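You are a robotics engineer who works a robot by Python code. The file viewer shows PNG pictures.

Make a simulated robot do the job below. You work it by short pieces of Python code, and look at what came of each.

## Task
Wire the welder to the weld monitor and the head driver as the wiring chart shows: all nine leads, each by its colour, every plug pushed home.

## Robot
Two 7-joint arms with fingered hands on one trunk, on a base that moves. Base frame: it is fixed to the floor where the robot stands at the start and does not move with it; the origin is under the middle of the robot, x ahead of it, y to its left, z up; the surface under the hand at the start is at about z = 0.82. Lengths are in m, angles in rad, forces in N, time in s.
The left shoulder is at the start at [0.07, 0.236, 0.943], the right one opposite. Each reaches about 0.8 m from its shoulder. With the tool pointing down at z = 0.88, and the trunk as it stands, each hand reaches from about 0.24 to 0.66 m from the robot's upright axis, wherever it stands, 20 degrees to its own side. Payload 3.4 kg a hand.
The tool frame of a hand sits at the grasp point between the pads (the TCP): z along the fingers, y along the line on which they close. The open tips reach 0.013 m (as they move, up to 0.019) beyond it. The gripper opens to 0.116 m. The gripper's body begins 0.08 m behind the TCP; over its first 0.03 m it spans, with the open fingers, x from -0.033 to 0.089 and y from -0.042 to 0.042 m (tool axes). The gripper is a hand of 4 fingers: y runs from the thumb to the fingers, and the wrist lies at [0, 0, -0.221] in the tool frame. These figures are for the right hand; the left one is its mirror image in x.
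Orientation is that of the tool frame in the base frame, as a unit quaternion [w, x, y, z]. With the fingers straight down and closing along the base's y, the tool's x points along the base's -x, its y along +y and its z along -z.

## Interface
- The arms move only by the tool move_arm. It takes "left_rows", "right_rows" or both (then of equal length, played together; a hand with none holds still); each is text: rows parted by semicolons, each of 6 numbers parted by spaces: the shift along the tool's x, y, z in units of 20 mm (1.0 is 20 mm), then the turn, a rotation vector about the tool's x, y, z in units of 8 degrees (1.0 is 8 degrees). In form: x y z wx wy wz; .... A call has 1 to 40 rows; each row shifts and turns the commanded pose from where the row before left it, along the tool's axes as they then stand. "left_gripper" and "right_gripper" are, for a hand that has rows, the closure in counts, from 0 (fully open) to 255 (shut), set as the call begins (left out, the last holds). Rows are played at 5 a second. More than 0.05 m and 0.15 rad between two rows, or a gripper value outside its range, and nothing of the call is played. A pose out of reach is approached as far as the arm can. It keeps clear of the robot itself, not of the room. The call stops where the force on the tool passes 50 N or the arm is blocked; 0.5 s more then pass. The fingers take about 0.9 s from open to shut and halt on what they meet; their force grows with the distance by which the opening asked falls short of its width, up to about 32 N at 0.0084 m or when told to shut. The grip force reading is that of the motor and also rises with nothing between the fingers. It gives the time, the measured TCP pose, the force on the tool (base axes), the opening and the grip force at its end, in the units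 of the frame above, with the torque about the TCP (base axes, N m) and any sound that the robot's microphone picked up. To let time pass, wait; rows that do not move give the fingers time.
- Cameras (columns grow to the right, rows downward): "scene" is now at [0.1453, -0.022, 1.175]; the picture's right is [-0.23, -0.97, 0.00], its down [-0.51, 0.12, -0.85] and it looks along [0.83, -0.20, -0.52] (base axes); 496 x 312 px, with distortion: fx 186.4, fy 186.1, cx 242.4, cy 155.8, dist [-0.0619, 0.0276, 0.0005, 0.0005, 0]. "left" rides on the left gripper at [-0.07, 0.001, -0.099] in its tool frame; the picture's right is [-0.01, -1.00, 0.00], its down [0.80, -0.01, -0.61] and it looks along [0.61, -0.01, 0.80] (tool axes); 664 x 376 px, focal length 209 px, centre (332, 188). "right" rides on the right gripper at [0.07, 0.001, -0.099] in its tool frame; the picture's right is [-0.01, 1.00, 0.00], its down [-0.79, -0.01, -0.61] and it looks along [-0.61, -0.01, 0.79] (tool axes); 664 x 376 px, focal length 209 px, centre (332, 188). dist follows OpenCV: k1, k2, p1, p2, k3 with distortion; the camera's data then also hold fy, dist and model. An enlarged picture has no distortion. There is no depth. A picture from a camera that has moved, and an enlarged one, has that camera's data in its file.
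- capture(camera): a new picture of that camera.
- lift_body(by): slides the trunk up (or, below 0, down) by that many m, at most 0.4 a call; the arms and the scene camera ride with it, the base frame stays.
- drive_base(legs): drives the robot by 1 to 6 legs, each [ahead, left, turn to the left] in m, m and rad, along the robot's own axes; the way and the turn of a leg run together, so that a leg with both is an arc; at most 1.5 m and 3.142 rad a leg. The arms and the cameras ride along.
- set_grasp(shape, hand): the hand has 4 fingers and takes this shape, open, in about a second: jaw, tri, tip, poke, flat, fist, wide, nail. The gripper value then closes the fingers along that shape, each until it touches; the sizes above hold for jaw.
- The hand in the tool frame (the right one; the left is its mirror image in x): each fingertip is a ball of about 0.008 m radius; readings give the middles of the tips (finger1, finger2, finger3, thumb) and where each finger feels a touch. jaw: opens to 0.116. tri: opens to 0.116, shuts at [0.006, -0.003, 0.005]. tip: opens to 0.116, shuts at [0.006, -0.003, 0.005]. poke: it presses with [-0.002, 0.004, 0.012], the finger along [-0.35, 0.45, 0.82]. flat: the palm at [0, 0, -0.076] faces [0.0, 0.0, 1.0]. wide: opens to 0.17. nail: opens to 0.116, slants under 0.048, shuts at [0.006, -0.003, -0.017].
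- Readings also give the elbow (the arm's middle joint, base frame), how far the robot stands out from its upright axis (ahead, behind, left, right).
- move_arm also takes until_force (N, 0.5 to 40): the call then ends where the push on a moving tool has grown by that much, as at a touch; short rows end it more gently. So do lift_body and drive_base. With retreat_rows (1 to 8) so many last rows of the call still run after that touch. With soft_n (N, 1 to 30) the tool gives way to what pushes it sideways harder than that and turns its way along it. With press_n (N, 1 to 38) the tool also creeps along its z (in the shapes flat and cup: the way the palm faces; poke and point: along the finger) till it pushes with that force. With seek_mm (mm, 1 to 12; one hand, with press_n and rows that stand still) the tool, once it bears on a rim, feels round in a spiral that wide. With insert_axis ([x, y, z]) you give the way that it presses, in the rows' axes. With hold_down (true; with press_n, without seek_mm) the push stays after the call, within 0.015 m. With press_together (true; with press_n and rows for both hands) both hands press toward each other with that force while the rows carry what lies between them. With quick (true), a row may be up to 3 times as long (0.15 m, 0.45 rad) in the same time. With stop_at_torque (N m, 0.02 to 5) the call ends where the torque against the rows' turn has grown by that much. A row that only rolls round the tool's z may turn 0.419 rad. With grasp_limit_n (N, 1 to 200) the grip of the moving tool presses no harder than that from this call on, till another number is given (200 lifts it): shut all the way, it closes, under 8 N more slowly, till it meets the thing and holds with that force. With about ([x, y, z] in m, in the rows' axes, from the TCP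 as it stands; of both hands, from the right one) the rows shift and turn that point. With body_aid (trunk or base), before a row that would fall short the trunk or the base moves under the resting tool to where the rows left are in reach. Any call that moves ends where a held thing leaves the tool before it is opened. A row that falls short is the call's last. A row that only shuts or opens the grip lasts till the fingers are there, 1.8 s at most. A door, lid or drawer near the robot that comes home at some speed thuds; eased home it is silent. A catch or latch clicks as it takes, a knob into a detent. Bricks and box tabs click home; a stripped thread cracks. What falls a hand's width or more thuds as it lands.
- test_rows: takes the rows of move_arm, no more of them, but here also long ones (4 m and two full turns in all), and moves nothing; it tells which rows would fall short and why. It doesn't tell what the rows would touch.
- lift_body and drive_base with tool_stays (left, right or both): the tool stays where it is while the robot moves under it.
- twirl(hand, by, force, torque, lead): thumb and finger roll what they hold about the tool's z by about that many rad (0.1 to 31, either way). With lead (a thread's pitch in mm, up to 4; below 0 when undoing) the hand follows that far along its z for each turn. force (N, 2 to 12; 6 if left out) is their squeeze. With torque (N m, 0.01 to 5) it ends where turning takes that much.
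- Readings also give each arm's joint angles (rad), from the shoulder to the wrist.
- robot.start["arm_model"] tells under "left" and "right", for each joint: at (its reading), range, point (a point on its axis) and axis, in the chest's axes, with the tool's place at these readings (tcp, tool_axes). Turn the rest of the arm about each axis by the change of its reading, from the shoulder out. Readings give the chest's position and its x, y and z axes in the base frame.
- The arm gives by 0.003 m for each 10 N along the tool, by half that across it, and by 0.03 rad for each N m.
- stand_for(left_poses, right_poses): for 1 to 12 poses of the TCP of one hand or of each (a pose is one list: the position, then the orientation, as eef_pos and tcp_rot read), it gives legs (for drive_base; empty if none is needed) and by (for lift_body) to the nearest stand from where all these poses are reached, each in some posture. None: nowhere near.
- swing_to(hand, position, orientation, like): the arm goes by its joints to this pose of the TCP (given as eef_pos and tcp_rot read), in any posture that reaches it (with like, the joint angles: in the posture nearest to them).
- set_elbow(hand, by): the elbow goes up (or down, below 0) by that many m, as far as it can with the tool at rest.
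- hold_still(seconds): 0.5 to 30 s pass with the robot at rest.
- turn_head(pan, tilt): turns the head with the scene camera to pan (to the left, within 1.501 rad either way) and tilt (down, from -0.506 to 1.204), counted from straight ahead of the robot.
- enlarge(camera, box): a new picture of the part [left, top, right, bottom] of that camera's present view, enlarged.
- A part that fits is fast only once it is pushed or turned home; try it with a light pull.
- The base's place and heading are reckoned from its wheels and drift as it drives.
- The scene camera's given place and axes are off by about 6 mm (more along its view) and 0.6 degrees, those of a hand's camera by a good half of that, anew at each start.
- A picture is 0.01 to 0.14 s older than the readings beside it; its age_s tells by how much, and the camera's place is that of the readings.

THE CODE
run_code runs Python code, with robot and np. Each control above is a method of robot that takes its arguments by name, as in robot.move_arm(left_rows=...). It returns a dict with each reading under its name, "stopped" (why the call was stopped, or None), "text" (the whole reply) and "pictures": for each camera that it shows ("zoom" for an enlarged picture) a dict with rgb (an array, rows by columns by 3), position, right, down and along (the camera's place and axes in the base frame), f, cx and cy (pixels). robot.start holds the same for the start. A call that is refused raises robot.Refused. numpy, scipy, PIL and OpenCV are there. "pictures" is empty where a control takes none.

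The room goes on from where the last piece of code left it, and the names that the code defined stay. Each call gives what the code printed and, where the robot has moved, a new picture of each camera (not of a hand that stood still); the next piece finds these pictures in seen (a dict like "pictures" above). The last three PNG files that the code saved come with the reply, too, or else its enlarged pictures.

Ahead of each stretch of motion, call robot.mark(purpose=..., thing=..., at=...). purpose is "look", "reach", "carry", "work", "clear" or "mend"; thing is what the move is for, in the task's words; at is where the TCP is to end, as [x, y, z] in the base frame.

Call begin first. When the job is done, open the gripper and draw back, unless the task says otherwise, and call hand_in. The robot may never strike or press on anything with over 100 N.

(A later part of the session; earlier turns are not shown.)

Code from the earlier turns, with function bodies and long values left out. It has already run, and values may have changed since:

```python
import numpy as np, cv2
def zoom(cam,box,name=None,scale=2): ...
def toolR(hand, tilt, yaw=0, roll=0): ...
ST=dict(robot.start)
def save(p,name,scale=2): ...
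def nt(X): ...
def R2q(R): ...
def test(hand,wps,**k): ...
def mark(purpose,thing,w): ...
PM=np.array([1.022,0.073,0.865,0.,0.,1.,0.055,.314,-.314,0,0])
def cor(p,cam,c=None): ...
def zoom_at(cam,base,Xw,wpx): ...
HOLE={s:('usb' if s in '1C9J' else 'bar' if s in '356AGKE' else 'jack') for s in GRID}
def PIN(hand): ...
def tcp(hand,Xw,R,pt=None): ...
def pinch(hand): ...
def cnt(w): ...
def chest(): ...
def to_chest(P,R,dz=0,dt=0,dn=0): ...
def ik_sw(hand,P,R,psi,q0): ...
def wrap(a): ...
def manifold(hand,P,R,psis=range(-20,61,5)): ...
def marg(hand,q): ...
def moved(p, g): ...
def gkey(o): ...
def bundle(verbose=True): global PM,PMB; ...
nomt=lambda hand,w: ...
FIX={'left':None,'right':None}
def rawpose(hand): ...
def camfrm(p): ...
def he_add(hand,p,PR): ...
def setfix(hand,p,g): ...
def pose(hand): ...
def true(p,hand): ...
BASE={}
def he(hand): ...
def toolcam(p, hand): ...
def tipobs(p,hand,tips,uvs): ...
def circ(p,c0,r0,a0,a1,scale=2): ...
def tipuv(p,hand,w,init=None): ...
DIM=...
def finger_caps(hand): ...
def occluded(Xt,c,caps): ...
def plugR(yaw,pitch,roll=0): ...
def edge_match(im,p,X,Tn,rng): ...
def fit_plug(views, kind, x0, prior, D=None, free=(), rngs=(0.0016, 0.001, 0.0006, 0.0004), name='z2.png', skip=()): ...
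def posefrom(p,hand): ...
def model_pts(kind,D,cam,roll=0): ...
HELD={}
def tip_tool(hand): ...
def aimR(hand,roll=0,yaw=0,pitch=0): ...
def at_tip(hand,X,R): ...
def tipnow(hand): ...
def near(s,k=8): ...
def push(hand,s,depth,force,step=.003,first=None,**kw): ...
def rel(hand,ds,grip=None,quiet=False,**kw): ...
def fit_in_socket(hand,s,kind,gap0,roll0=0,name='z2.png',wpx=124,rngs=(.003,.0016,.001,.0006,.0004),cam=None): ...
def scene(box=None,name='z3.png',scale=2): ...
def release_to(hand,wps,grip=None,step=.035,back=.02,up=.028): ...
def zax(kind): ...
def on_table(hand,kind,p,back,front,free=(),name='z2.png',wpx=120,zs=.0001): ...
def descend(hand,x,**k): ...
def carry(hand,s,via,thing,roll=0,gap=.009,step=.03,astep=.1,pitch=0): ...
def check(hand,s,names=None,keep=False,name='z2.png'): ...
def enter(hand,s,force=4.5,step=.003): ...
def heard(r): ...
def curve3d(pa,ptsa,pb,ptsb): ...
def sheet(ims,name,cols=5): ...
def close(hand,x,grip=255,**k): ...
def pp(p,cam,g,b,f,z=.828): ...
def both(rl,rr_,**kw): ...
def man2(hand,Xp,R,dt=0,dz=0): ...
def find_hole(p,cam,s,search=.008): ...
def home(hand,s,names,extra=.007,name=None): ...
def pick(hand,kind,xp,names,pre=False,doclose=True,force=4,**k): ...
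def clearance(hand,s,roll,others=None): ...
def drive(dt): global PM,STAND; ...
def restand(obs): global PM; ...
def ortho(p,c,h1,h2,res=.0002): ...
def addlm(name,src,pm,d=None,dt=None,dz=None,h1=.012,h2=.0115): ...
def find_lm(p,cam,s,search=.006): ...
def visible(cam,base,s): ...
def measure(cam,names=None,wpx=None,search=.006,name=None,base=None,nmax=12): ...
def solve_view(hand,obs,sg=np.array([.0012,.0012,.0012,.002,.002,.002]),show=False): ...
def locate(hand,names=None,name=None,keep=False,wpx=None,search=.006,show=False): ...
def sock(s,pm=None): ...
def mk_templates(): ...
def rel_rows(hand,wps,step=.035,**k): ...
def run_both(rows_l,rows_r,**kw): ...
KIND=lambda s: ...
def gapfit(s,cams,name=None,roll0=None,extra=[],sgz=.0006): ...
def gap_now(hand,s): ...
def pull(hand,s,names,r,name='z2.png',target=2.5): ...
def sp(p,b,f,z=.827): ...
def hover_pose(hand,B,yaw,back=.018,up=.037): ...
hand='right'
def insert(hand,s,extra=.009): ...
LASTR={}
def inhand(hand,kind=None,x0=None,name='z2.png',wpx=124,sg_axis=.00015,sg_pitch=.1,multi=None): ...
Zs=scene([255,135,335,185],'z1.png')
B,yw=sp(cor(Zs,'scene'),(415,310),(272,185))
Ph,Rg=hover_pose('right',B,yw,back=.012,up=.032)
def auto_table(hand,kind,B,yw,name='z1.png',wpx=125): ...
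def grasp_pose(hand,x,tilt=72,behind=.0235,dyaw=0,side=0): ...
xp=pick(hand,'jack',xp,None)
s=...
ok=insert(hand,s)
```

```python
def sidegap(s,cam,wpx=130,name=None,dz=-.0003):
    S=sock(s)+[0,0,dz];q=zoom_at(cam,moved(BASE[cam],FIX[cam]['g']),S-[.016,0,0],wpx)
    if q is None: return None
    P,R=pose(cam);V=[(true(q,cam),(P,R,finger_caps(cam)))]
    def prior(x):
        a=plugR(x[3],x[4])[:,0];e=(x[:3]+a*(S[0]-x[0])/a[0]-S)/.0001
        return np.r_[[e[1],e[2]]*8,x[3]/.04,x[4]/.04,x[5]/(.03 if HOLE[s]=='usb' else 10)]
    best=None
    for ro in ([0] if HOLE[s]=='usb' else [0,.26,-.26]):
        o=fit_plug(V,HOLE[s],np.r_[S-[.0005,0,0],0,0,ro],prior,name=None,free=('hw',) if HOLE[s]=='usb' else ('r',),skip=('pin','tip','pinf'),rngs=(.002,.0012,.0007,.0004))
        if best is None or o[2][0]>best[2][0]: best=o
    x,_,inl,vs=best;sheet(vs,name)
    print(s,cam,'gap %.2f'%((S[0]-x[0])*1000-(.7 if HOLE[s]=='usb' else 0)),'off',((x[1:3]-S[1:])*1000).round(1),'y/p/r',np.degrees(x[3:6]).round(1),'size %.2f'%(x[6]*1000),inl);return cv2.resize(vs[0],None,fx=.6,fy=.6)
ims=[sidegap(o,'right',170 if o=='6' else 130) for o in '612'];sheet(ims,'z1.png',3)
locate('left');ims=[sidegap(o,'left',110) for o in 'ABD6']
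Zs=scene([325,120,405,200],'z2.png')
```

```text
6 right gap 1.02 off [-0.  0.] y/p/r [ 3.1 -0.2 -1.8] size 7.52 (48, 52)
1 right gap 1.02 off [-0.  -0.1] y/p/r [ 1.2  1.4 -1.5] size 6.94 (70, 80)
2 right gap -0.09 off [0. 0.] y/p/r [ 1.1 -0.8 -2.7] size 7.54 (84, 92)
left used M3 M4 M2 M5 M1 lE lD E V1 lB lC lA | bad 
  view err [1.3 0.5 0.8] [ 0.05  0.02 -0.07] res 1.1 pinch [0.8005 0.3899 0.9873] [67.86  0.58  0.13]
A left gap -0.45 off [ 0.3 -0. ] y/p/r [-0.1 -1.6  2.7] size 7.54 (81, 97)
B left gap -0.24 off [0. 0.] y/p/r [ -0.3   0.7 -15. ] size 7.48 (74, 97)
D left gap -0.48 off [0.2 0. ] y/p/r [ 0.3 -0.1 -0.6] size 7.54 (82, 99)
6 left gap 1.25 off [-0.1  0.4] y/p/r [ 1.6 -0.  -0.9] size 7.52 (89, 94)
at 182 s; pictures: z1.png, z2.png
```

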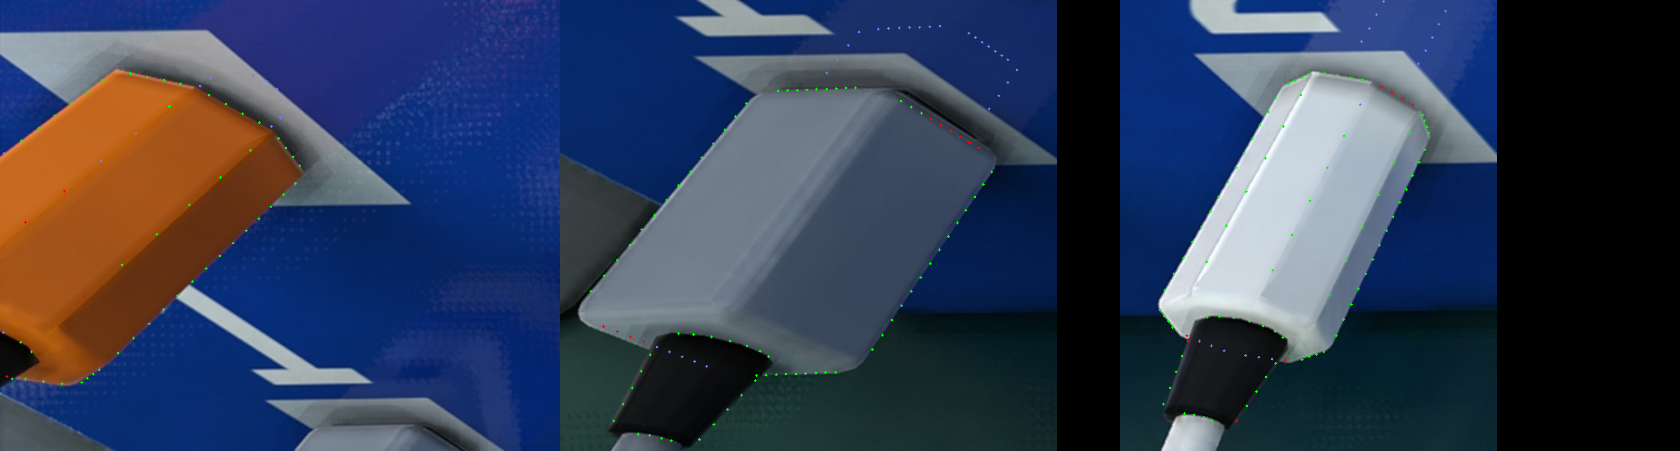

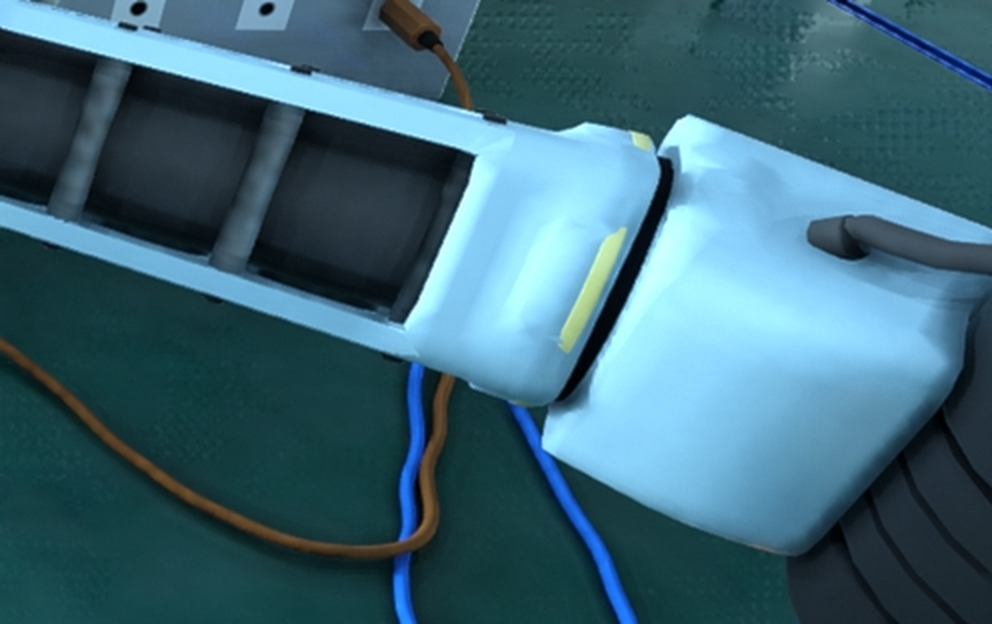

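```python
import inspect
p=robot.capture(camera='scene')['pictures']['scene'];save(p,'z1.png',3)
p=robot.capture(camera='right')['pictures']['right'];save(p,'z2.png',2)
p=robot.capture(camera='left')['pictures']['left'];save(p,'z3.png',2)
print(ST['text'] if 'text' in ST else ST.keys())
```

```text
clock: 0.0
left_eef_pos: [0.4233, 0.1756, 1.0181]
left_tcp_rot: [-0.001, 0.0, 1.0, 0.0]
left_contact_force: [0.1, 0.5, -0.3]
left_torque: [-0.02, 0.01, -0.02]
left_width: 0.1158
left_finger_force: 0.0
left_shape: jaw
left_fingertips: [[-0.0188, 0.0658, 0.0044], [0.0185, 0.0659, 0.0051], [0.0188, -0.0657, 0.005], [-0.0191, -0.0661, 0.0046]]
left_joint angles: [2.293, 0.654, -1.595, 1.485, -1.0, 2.011, -0.616]
left_elbow: [0.2433, 0.3817, 1.0996]
right_eef_pos: [0.4274, -0.1945, 1.0521]
right_tcp_rot: [-0.001, 0.0, 1.0, 0.0]
right_contact_force: [0.6, -0.1, -0.1]
right_torque: [0.0, 0.01, 0.0]
right_width: 0.1159
right_finger_force: 0.0
right_shape: jaw
right_fingertips: [[0.0189, 0.0662, 0.0047], [-0.0189, 0.0666, 0.005], [-0.0192, -0.0664, 0.0051], [0.0193, -0.0665, 0.0044]]
right_joint angles: [2.48, 0.613, -1.812, 1.354, -0.894, 2.011, 2.375]
right_elbow: [0.2255, -0.3704, 1.1296]
trunk travel left (down, up): [-0.45, 0.49]
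robot x, y, heading: [0.0035, 0.0018, 0.003]
stands out: [0.519, 0.263, 0.445, 0.442]
chest position: [0.0023, 0.0008, 0.9416]
chest axes: [[1.0, 0.0, -0.0026], [0.0, 1.0, 0.0], [0.0026, 0.0, 1.0]]
head pan, tilt: [-0.234, 0.546]
at 182 s; pictures: z1.png, z2.png, z3.png
```

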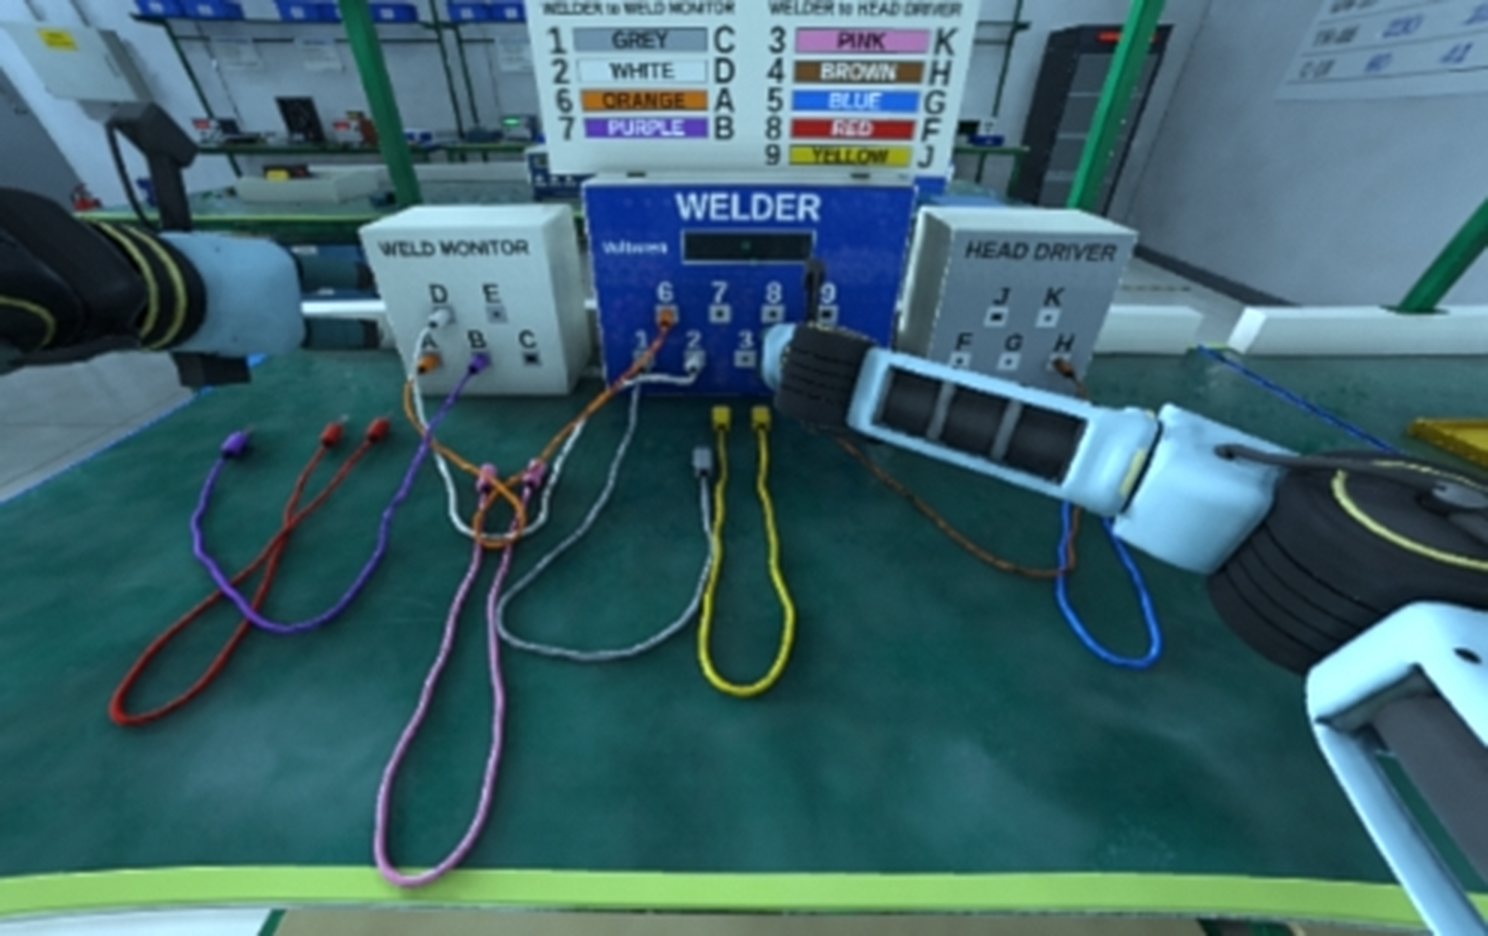

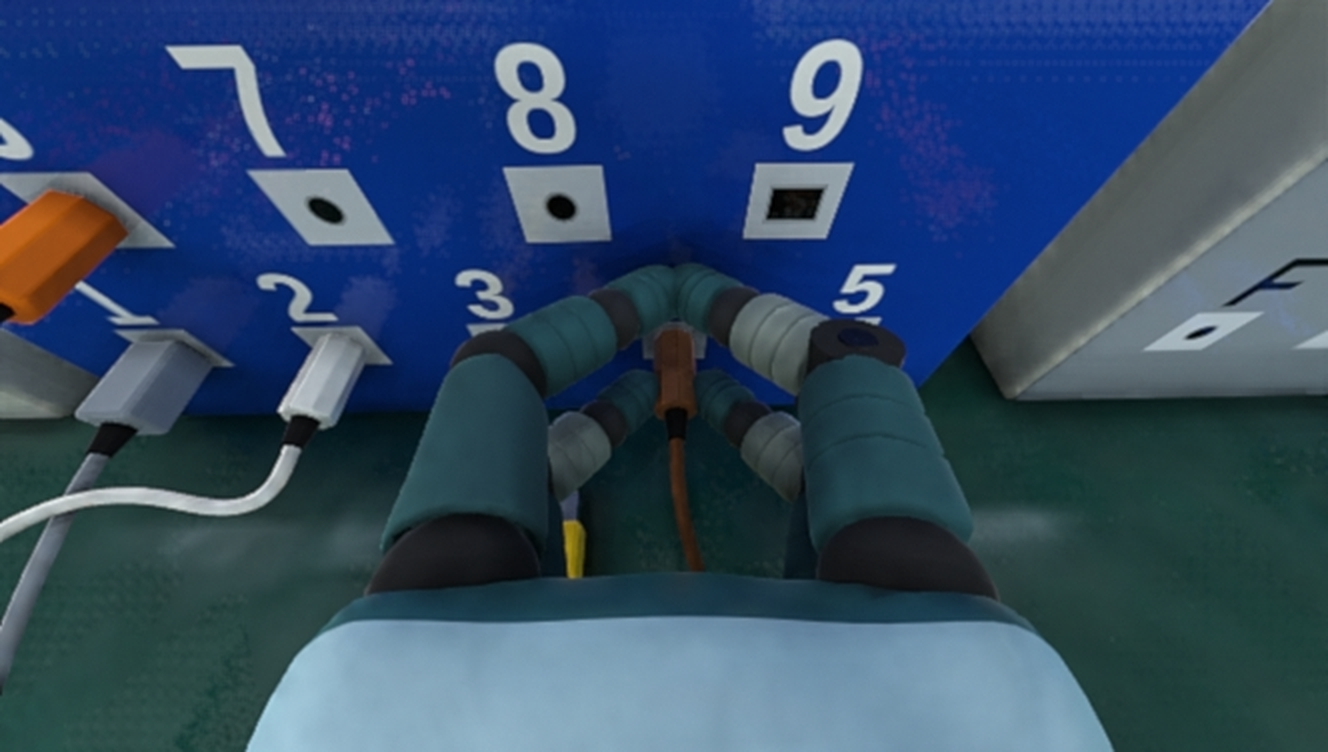

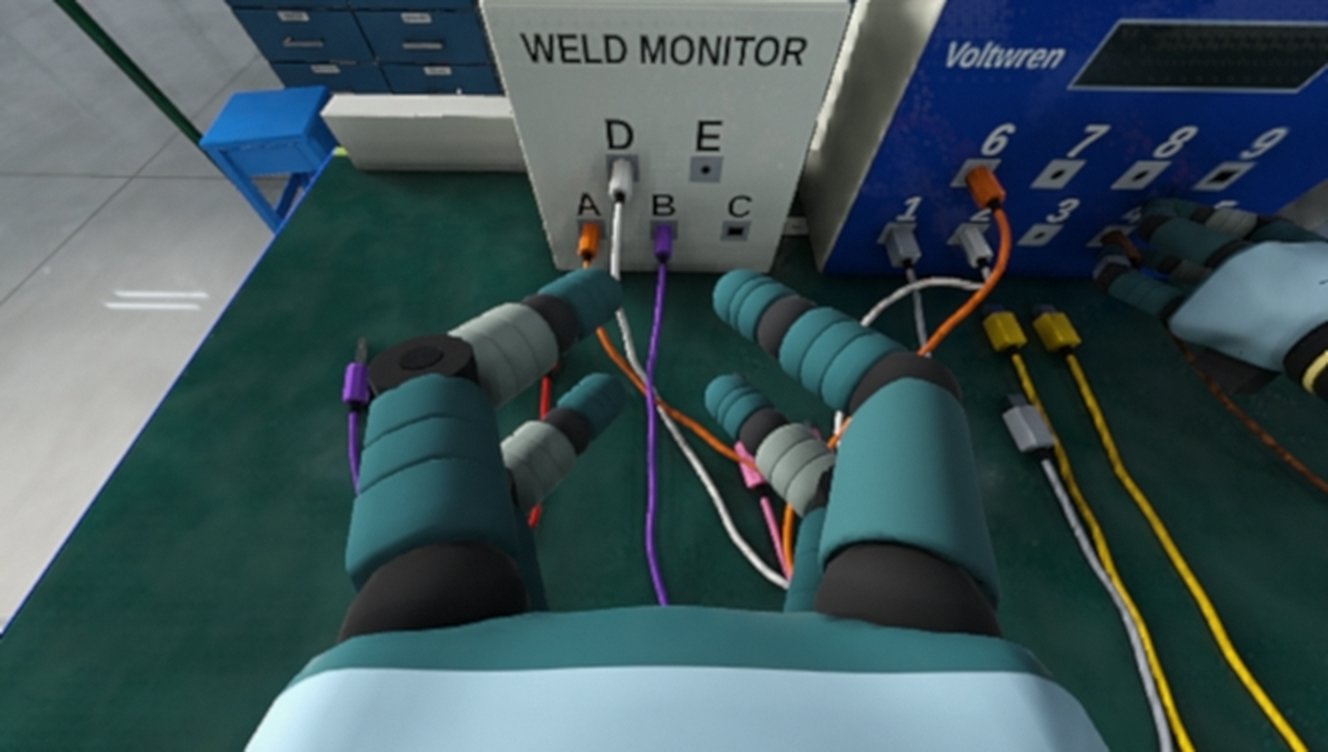

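```python
hand='right';s='4'
mark('work','light pull on the brown plug in socket 4',pose(hand)[0]-[.0012,0,0])
r=rel(hand,[(-.0012,0,.0001),(0,0,0),(0,0,0)],quiet=True);Fp=nt(r[hand+'_mean force']);print(Fp.round(1),heard(r))
check(hand,s);g=gap_now(hand,s);print('gap',g)
if Fp[0]>.8 and g<1.2:
    B=np.array([.939,-.253]);P,R=hover_pose(hand,B,-5,back=.018,up=.045)
    P0=pose(hand)[0]
    mark('clear','brown plug in socket 4',P0+[-.02,0,.028])
    print(P0,P)
    test(hand,[(P0+[-.02,0,.028],pose(hand)[1]),(np.array([.935,-.10,.935]),R),(P,R)])
    print(man2(hand,P+R@PIN(hand),R))
```

```text
[5.  0.9 0.7] []
right used l8 l9 8 9 l7 7 l2 F | bad l1
  view err [-0.6  0.9 -0.2] [-0.03 -0.1  -0.11] res 1.1 pinch [0.9991 0.021  0.8694] [71.91 -0.61 -0.11]
held: yaw/pitch/roll [0.4 0.2 8.1] pinch behind front 23.3 tip [1.0522 0.0193 0.8689] in tool [-2.9  1.1 55.6] size 7.57 (62, 71)
tip - socket [30.8  0.2 -0.9]
gap -0.06667718557618052
[1.0002 0.021  0.889 ] [ 0.9222 -0.2515  0.8917]
12 rows: every row is in reach
right fingertips at the last pose, as now bent (base frame): [[0.805, -0.535, 0.909], [0.79, -0.538, 0.873], [0.8, -0.516, 0.873], [0.806, -0.526, 0.909]]
-20:z0.86/m0.31 -10:z0.89/m0.34 0:z0.93/m0.36 10:z0.97/m0.37 20:z1.00/m0.11 30:z1.03/m-0.12 40:z1.06/m-0.28 50:z1.09/m-0.41
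at 182 s; pictures: scene, z2.png
```

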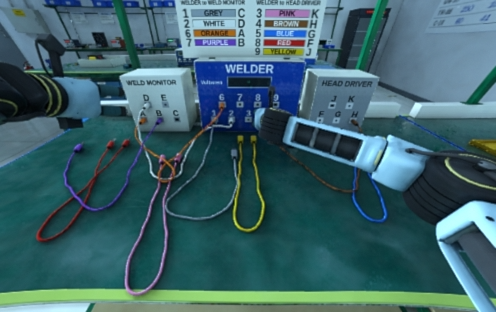

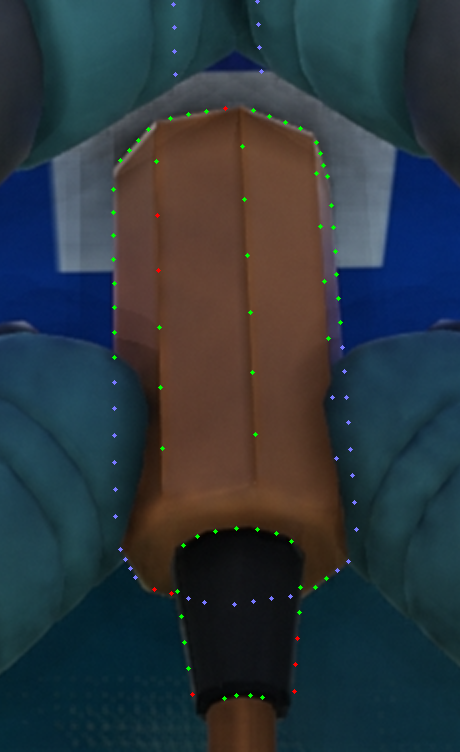

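```python
hand='right'
B=np.array([.939,-.253]);P,R=hover_pose(hand,B,-5,back=.018,up=.045)
mark('reach','blue lead, first plug',P)
r=release_to(hand,[(np.array([.935,-.10,.935]),R),(P+[-.002,.03,.018],R),(P,R,.02)])
locate(hand)
xp,q=auto_table(hand,'bar',B,-5)
save(BASE[hand],'z2.png',2)
Zs=scene([310,110,440,230],'z3.png')
```

```text
right P [ 0.9221 -0.2539  0.8925] tilt/yaw/roll [71.91 -4.52  0.03] F [-0.6 -0.1  0.3] w 0.0271 gf 0.1 elb [ 0.45 -0.4   0.92] t 186.6
["right joints allow a turn about the tool's z of: [3.665, -2.793]"]
[1.775, 1.236, -1.628, 1.869, -2.494, 0.836, -0.464]
right used K J lG lH lF G F l5 5 | bad 
  view err [-2.1  1.3 -0.5] [-0.02  0.02 -0.1 ] res 0.6 pinch [ 0.9203 -0.2523  0.8727] [72.   -4.85 -0.14]
plug front [ 0.9716 -0.2567  0.827 ] yaw/pitch/roll [-4.5 -0.   0.6] (98, 99)
at 187 s; pictures: scene, right, z1.png, z2.png, z3.png
```

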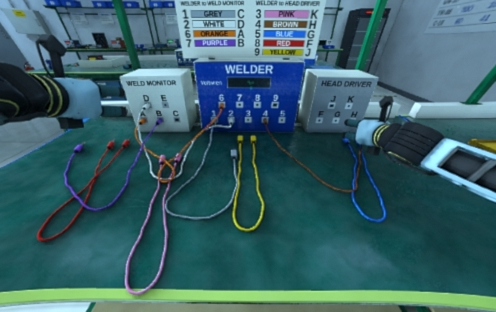

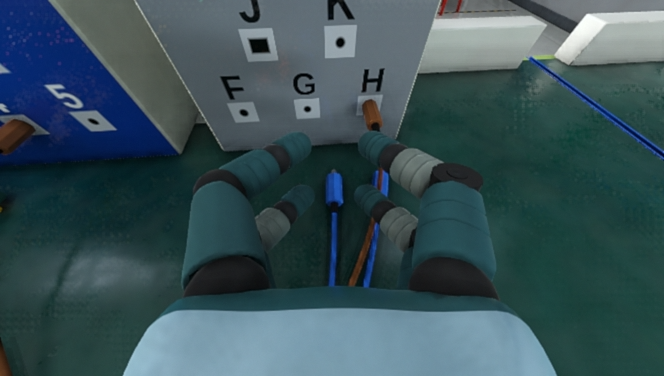

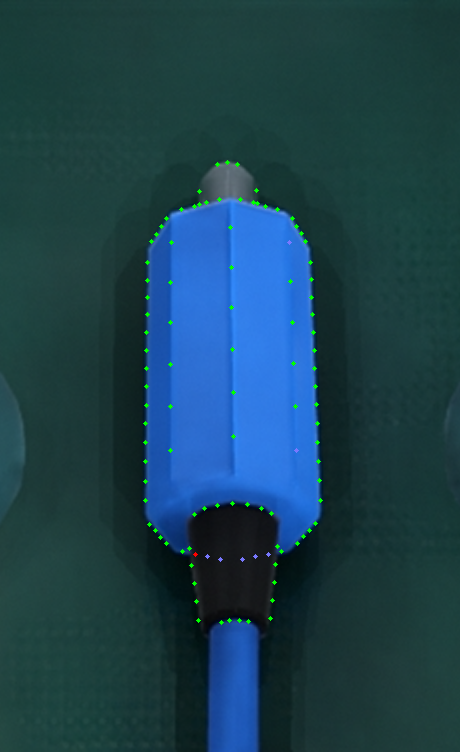

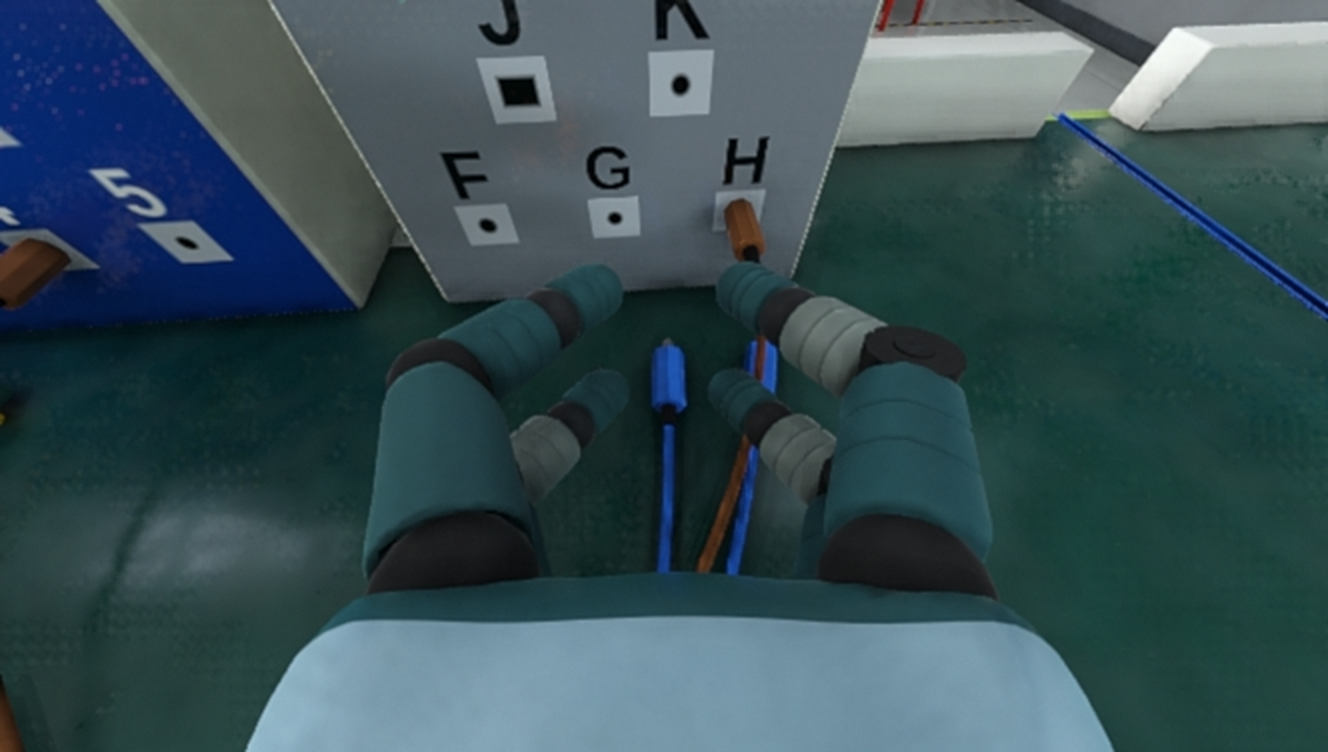

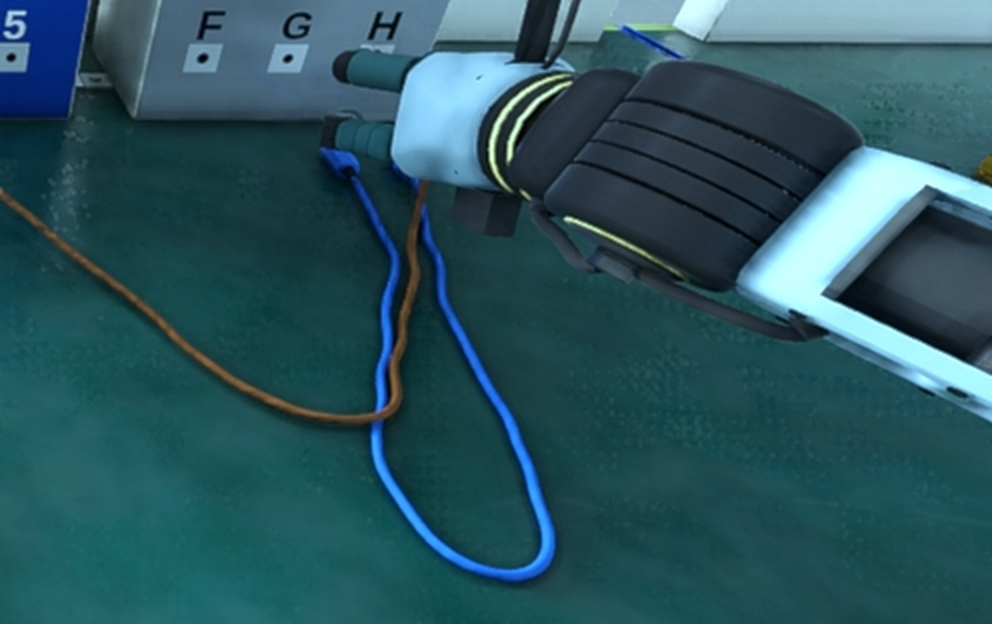

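```python
mark('reach','blue lead, first plug',tcp(hand,*grasp_pose(hand,xp)))
x2=pick(hand,'bar',xp,None)
save(BASE[hand],'z3.png',2)
```

```text
right P [ 0.9488 -0.2556  0.8467] tilt/yaw/roll [71.78 -4.18 -0.11] F [ 1.  -0.1  0.6] w 0.0271 gf 0.1 elb [ 0.47 -0.39  0.92] t 189.4
["right joints allow a turn about the tool's z of: [4.363, -3.142]"]
right used lG lH G lF F | bad 
  view err [-0.9  0.7 -1.3] [-0.03  0.03  0.01] res 0.4 pinch [ 0.9478 -0.2545  0.8285] [71.9  -4.22 -0.14]
pinch error [-0.3  0.4  0.5] [1.688, 1.168, -1.676, 1.754, -2.62, 0.73, -0.367]
plug moved [ 0.3 -0.2 -0.2] 0.1 (97, 100)
right P [ 0.9503 -0.2557  0.8481] tilt/yaw/roll [71.93 -4.19 -0.08] F [ 0.6 -1.2  2. ] w 0.0002 gf 31.8 elb [ 0.47 -0.39  0.92] t 191.5
['right_touch: [-, [-0.0186, 0.0078, 0.0036], [-0.0195, -0.0067, 0.0041], -]'] [[0.0189, 0.0061, 0.0066], [-0.0191, 0.012, 0.0038], [-0.0186, -0.0123, 0.0046], [0.0191, -0.0034, 0.0036]]
right used lG lH G lF F | bad 
  view err [-1.6  0.6 -0.2] [ 0.01  0.01 -0.01] res 0.5 pinch [ 0.9489 -0.2556  0.8281] [71.97 -4.19 -0.13]
held: yaw/pitch/roll [-5.1 -0.1  2.6] pinch behind front 22.6 tip [ 0.9803 -0.2588  0.8268] in tool [-10.5   0.9  35.4] size 7.57 (71, 73)
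at 192 s; pictures: scene, right, z1.png, z2.png, z3.png
```

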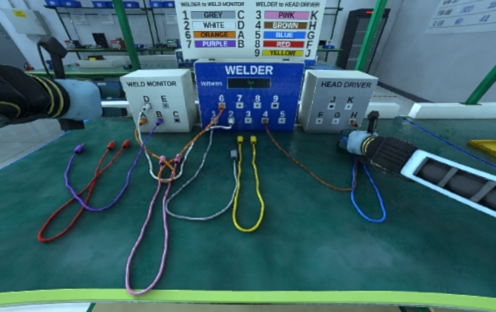

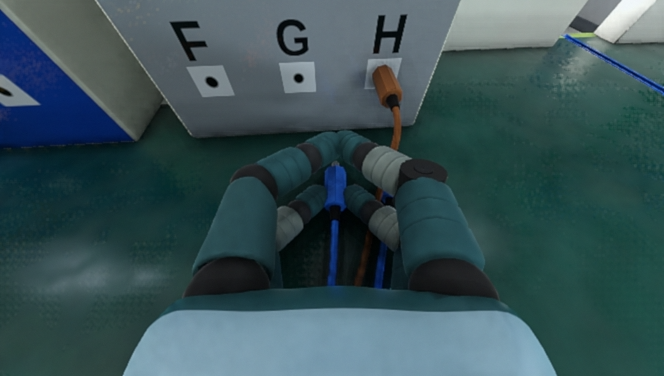

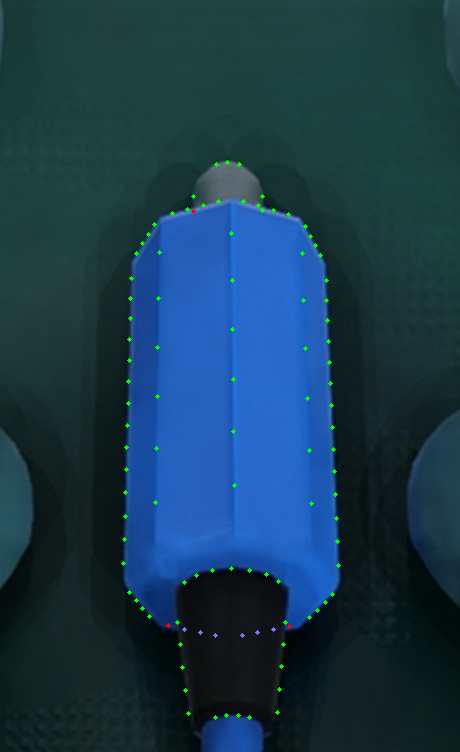

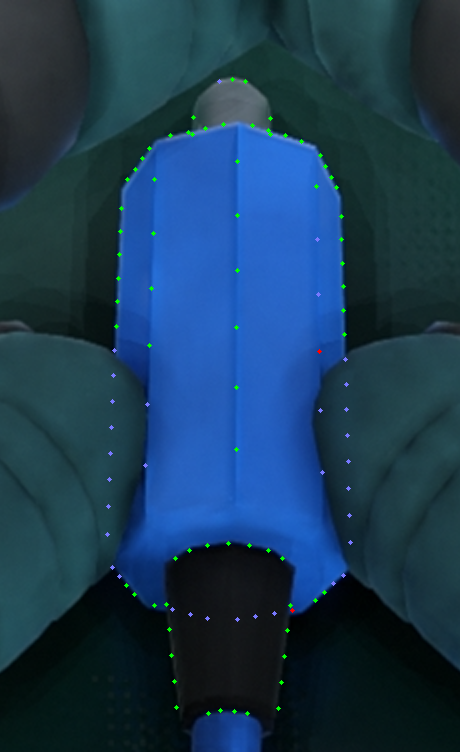

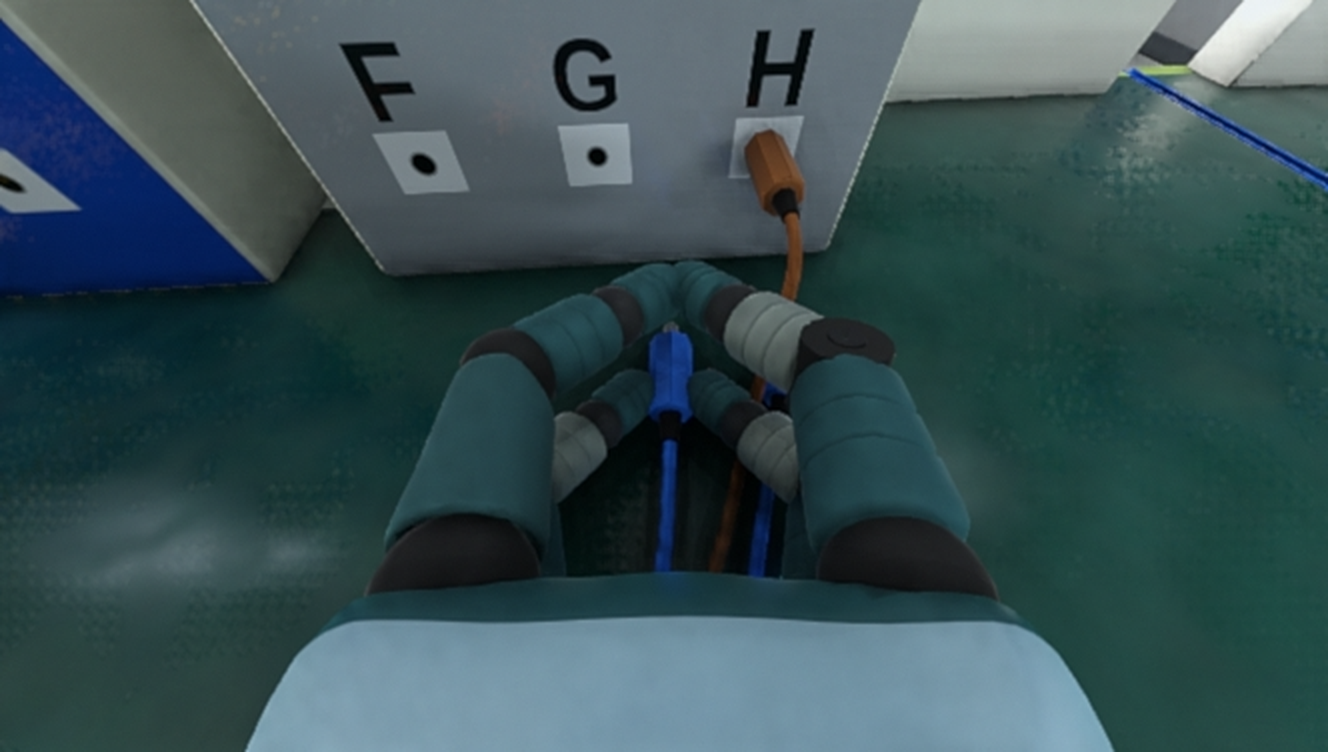

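```python
s='5';print(clearance(hand,s,0));t0=tipnow(hand);S=sock(s)
r=carry(hand,s,[t0+[0,.004,.025],[.985,-.19,.885],[.992,-.075,.882],S+[-.024,0,.002]],'blue lead to socket 5')
check(hand,s,keep=True);save(BASE[hand],'z3.png',2)
```

```text
{'4': np.float64(12.1)}
12 rows: every row is in reach
right fingertips at the last pose, as now bent (base frame): [[0.931, -0.354, 0.907], [0.916, -0.355, 0.871], [0.923, -0.332, 0.871], [0.932, -0.345, 0.907]]
right P [ 0.9821 -0.0404  0.8916] tilt/yaw/roll [71.65  1.12  0.06] F [-0.2  0.2 -1.2] w 0.0002 gf 31.4 elb [ 0.57 -0.27  0.95] t 194.8
['right_touch: [-, [-0.0192, 0.0075, 0.004], [-0.0192, -0.0069, 0.0041], -]', "right joints allow a turn about the tool's z of: [3.665, -3.316]"]
[1.778, 0.604, -1.662, 1.555, -2.567, 0.986, -0.257]
right used l9 9 l8 8 l4 l3 7 lF 3 J F l2 | bad 
  view err [-1.6  0.4  0.5] [-0.   -0.19 -0.12] res 0.8 pinch [ 0.9819 -0.0393  0.8711] [71.95  0.93 -0.02]
held: yaw/pitch/roll [ 0.2 -0.2  1.7] pinch behind front 22.3 tip [ 1.0132 -0.0395  0.8696] in tool [-10.7   0.7  35.2] size 7.55 (70, 74)
tip - socket [-8.7  1.3 -0.2]
at 195 s; pictures: scene, right, z2.png, z3.png
```

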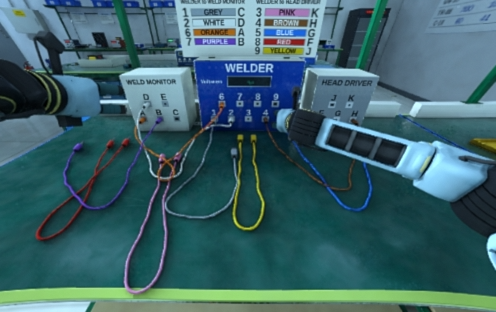

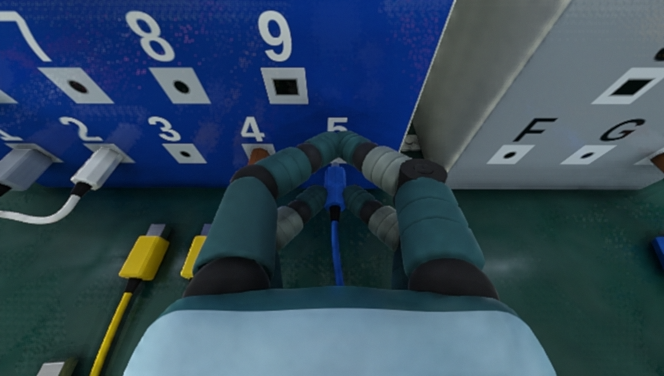

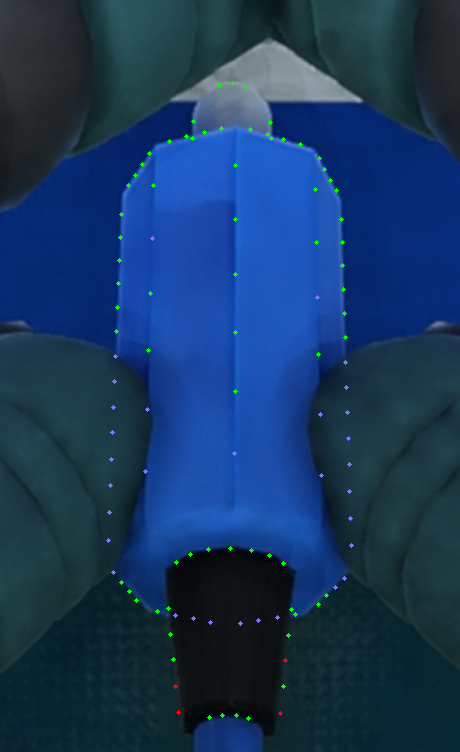

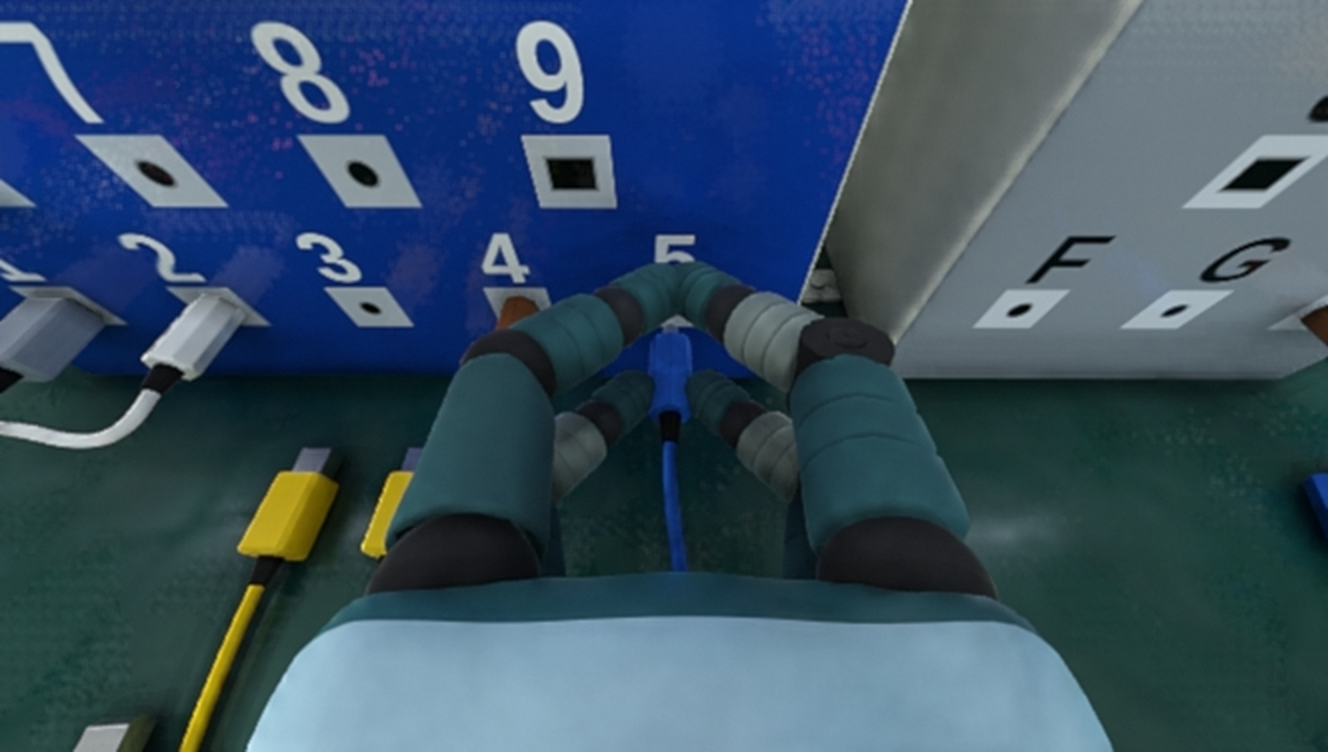

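```python
ok=insert(hand,s);print(ok)
```

```text
right P [ 0.9962 -0.042   0.8907] tilt/yaw/roll [71.65  1.12  0.06] F [-0.1  0.4  0.3] w 0.0002 gf 32.0 elb [ 0.58 -0.27  0.94] t 196.8
STOPPED stopped in row 7 (right hand): the force on the tool changed by as much as was asked; the commanded pose now lies on the row's line, as far along as the tool got
['right_touch: [-, [-0.0194, 0.0074, 0.0042], [-0.0188, -0.0066, 0.0038], -]', "right joints allow a turn about the tool's z of: [3.665, -3.316]", "stopped in row 7 (right hand): the force on the tool changed by as much as was asked; the commanded pose now lies on the row's line, as far along as the tool got"]
depth by reading 5.4 of 9.0
right used l9 9 l8 8 l3 7 lF 3 F l2 G | bad 
  view err [-0.6 -0.6 -0.6] [-0.03 -0.2  -0.12] res 1.0 pinch [ 0.9945 -0.0408  0.8704] [71.89  0.97 -0.  ]
held: yaw/pitch/roll [0.4 0.8 1.8] pinch behind front 22.3 tip [ 1.0258 -0.0408  0.8695] in tool [-10.2   0.5  35. ] size 7.53 (67, 73)
tip - socket [ 3.9  0.  -0.3]
right P [ 1.001  -0.041   0.8902] tilt/yaw/roll [72.15  1.14  0.55] F [-21.5  -1.5  -1.7] w 0.0002 gf 32.1 elb [ 0.58 -0.26  0.94] t 198.5
['heard: snap'] mean F [-21.1  -1.2  -1.5]
right used l9 9 l8 8 l3 lF 7 3 F l2 G | bad 5
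  view err [-1.   0.2 -0.2] [-0.01 -0.16 -0.21] res 1.1 pinch [ 0.9994 -0.0406  0.871 ] [72.2   0.95  0.43]
held: yaw/pitch/roll [0.2 0.  2.2] pinch behind front 21.7 tip [ 1.03   -0.0408  0.8696] in tool [-10.9   0.7  34.6] size 7.50 (64, 75)
tip - socket [ 8.2  0.1 -0.2]
gap under load 0.99
 again [ 0.  -0.5 -0.9] [] [-23.5  -1.4  -0.9]
right used l9 9 l8 8 l3 lF 7 3 F l2 G | bad 5
  view err [-1.4  0.6 -0.2] [ 0.01 -0.15 -0.06] res 1.2 pinch [ 0.9995 -0.0406  0.8709] [72.41  0.9   0.45]
held: yaw/pitch/roll [0.2 0.3 2.3] pinch behind front 21.6 tip [ 1.0302 -0.0408  0.8697] in tool [-10.9   0.7  34.6] size 7.50 (67, 76)
tip - socket [ 8.3  0.1 -0.1]
gap under load 0.84
NOT HOME True
False
at 199 s; pictures: scene, right, z1.png
```

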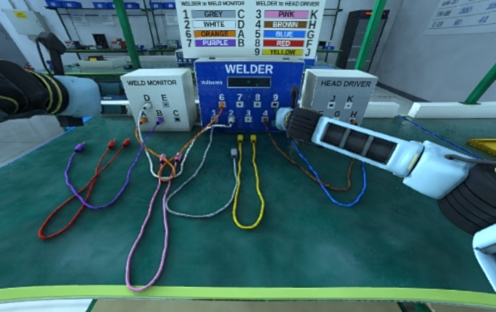

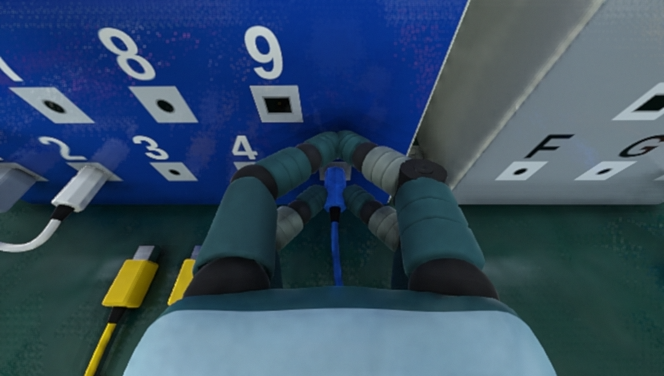

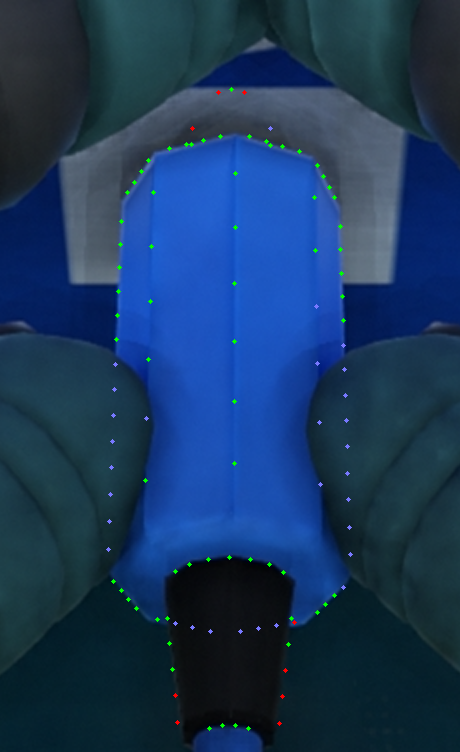

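```python
r=LASTR[hand];print(r['text'])
print(nt(r[hand+'_torque']),nt(r[hand+'_contact_force']))
P,R=pose(hand)
for t_ in ST[hand+'_fingertips']: print(P+R@np.array(t_),(sock(s)[0]-(P+R@np.array(t_))[0]-.008)*1000)
locate('left');ims=[sidegap(k,'left') for k in ['A','6','1','4']];sheet([i for i in ims if i is not None],'z2.png')
```

```text
clock: 199.4
left_eef_pos: [0.8785, 0.1198, 1.0083]
left_tcp_rot: [0.554, 0.127, 0.819, -0.083]
left_contact_force: [0.4, 0.1, -0.3]
left_mean force: [-0.36, -0.41, -0.2]
left_torque: [-0.02, -0.02, 0.03]
left_width: 0.026
left_finger_force: 0.0
left_shape: tip
left_fingertips: [[-0.0189, 0.0205, 0.0038], [0.0187, 0.0215, 0.0051], [0.0195, -0.0213, 0.0048], [-0.0193, -0.0203, 0.0039]]
left_joint angles: [1.911, 1.302, -1.267, 2.119, -2.035, 1.25, -0.716]
left_elbow: [0.5761, 0.4212, 0.9392]
right_eef_pos: [0.9388, -0.35, 0.8902]
right_tcp_rot: [0.083, 0.799, -0.122, 0.584]
right_contact_force: [-23.7, 6.1, -0.2]
right_mean force: [-22.81, 5.95, -0.89]
right_torque: [-0.02, -0.03, -0.08]
right_width: 0.0002
right_finger_force: 32.5
right_shape: tip
right_fingertips: [[0.0186, 0.005, 0.0057], [-0.0191, 0.012, 0.0038], [-0.0186, -0.0123, 0.0046], [0.0191, -0.0034, 0.0036]]
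right_touch: [-, [-0.0189, 0.0069, 0.0042], [-0.019, -0.0074, 0.0038], -]
right_joint angles: [1.756, 0.557, -1.656, 1.442, -2.566, 0.925, -0.279]
right_elbow: [0.4716, -0.4334, 0.9449]
right joints allow a turn about the tool's z of: [3.665, -3.316]
trunk travel left (down, up): [-0.407, 0.533]
robot x, y, heading: [0.2781, 0.003, -0.309]
stands out: [0.762, 0.263, 0.561, 0.423]
chest position: [0.2746, 0.0024, 0.8997]
chest axes: [[0.9545, -0.2983, 0.0019], [0.2983, 0.9545, -0.0004], [-0.0017, 0.0009, 1.0]]
head pan, tilt: [0.0, 0.6]
[-0.0097 -0.0347 -0.08  ] [-24.4223  -1.5649  -0.2   ]
[ 1.0116 -0.0457  0.9065] 2.2339412392076223
[ 0.9985 -0.0526  0.871 ] 15.332653058493968
[ 0.9991 -0.0283  0.8715] 14.800964509467336
[ 1.0096 -0.0373  0.9076] 4.216256575031226
left used M3 M4 M2 M5 M1 lE lD E V1 lB lC lA | bad 
  view err [-0.1 -0.1  0.7] [ 0.04  0.05 -0.13] res 1.2 pinch [0.7971 0.3892 0.9893] [68.06  0.56  0.16]
A left gap -0.36 off [ 0.4 -0. ] y/p/r [-0.1 -1.7  2.6] size 7.55 (72, 98)
6 left gap 1.20 off [-0.1  0.2] y/p/r [ 1.6 -0.2 -1. ] size 7.53 (85, 95)
1 left gap 0.83 off [-0. -0.] y/p/r [ 1.2  1.2 -1.6] size 7.26 (59, 82)
4 left gap -0.21 off [-0.  0.] y/p/r [-0.7 -1.5  8. ] size 7.55 (79, 95)
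at 199 s; pictures: z2.png
```

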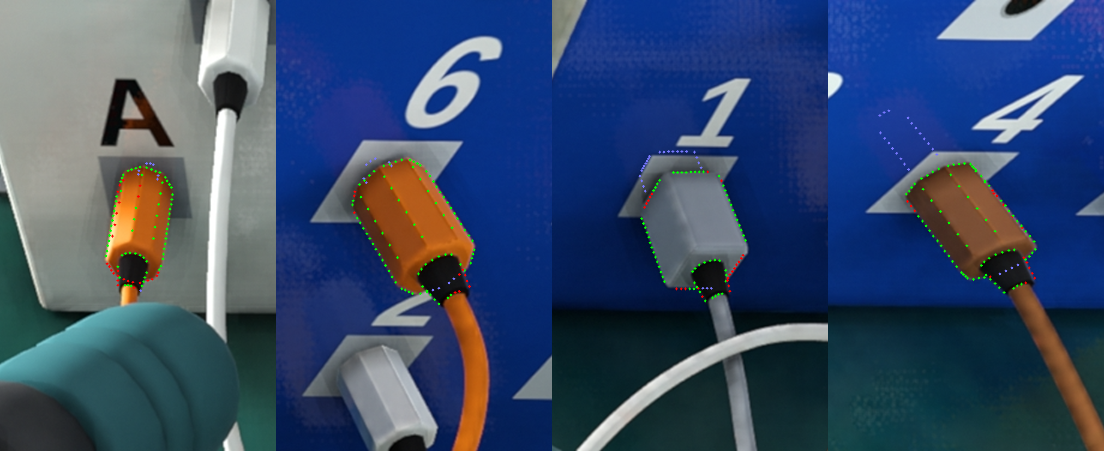

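```python
q=zoom_at('left',moved(BASE['left'],FIX['left']['g']),sock('5')+[-.01,0,.02],110);save(q,'z1.png',2)
q=zoom('right',[270,100,400,200],'z2.png')
Zs=scene([250,95,320,140],'z3.png')
```

```text
at 199 s; pictures: z1.png, z2.png, z3.png
```

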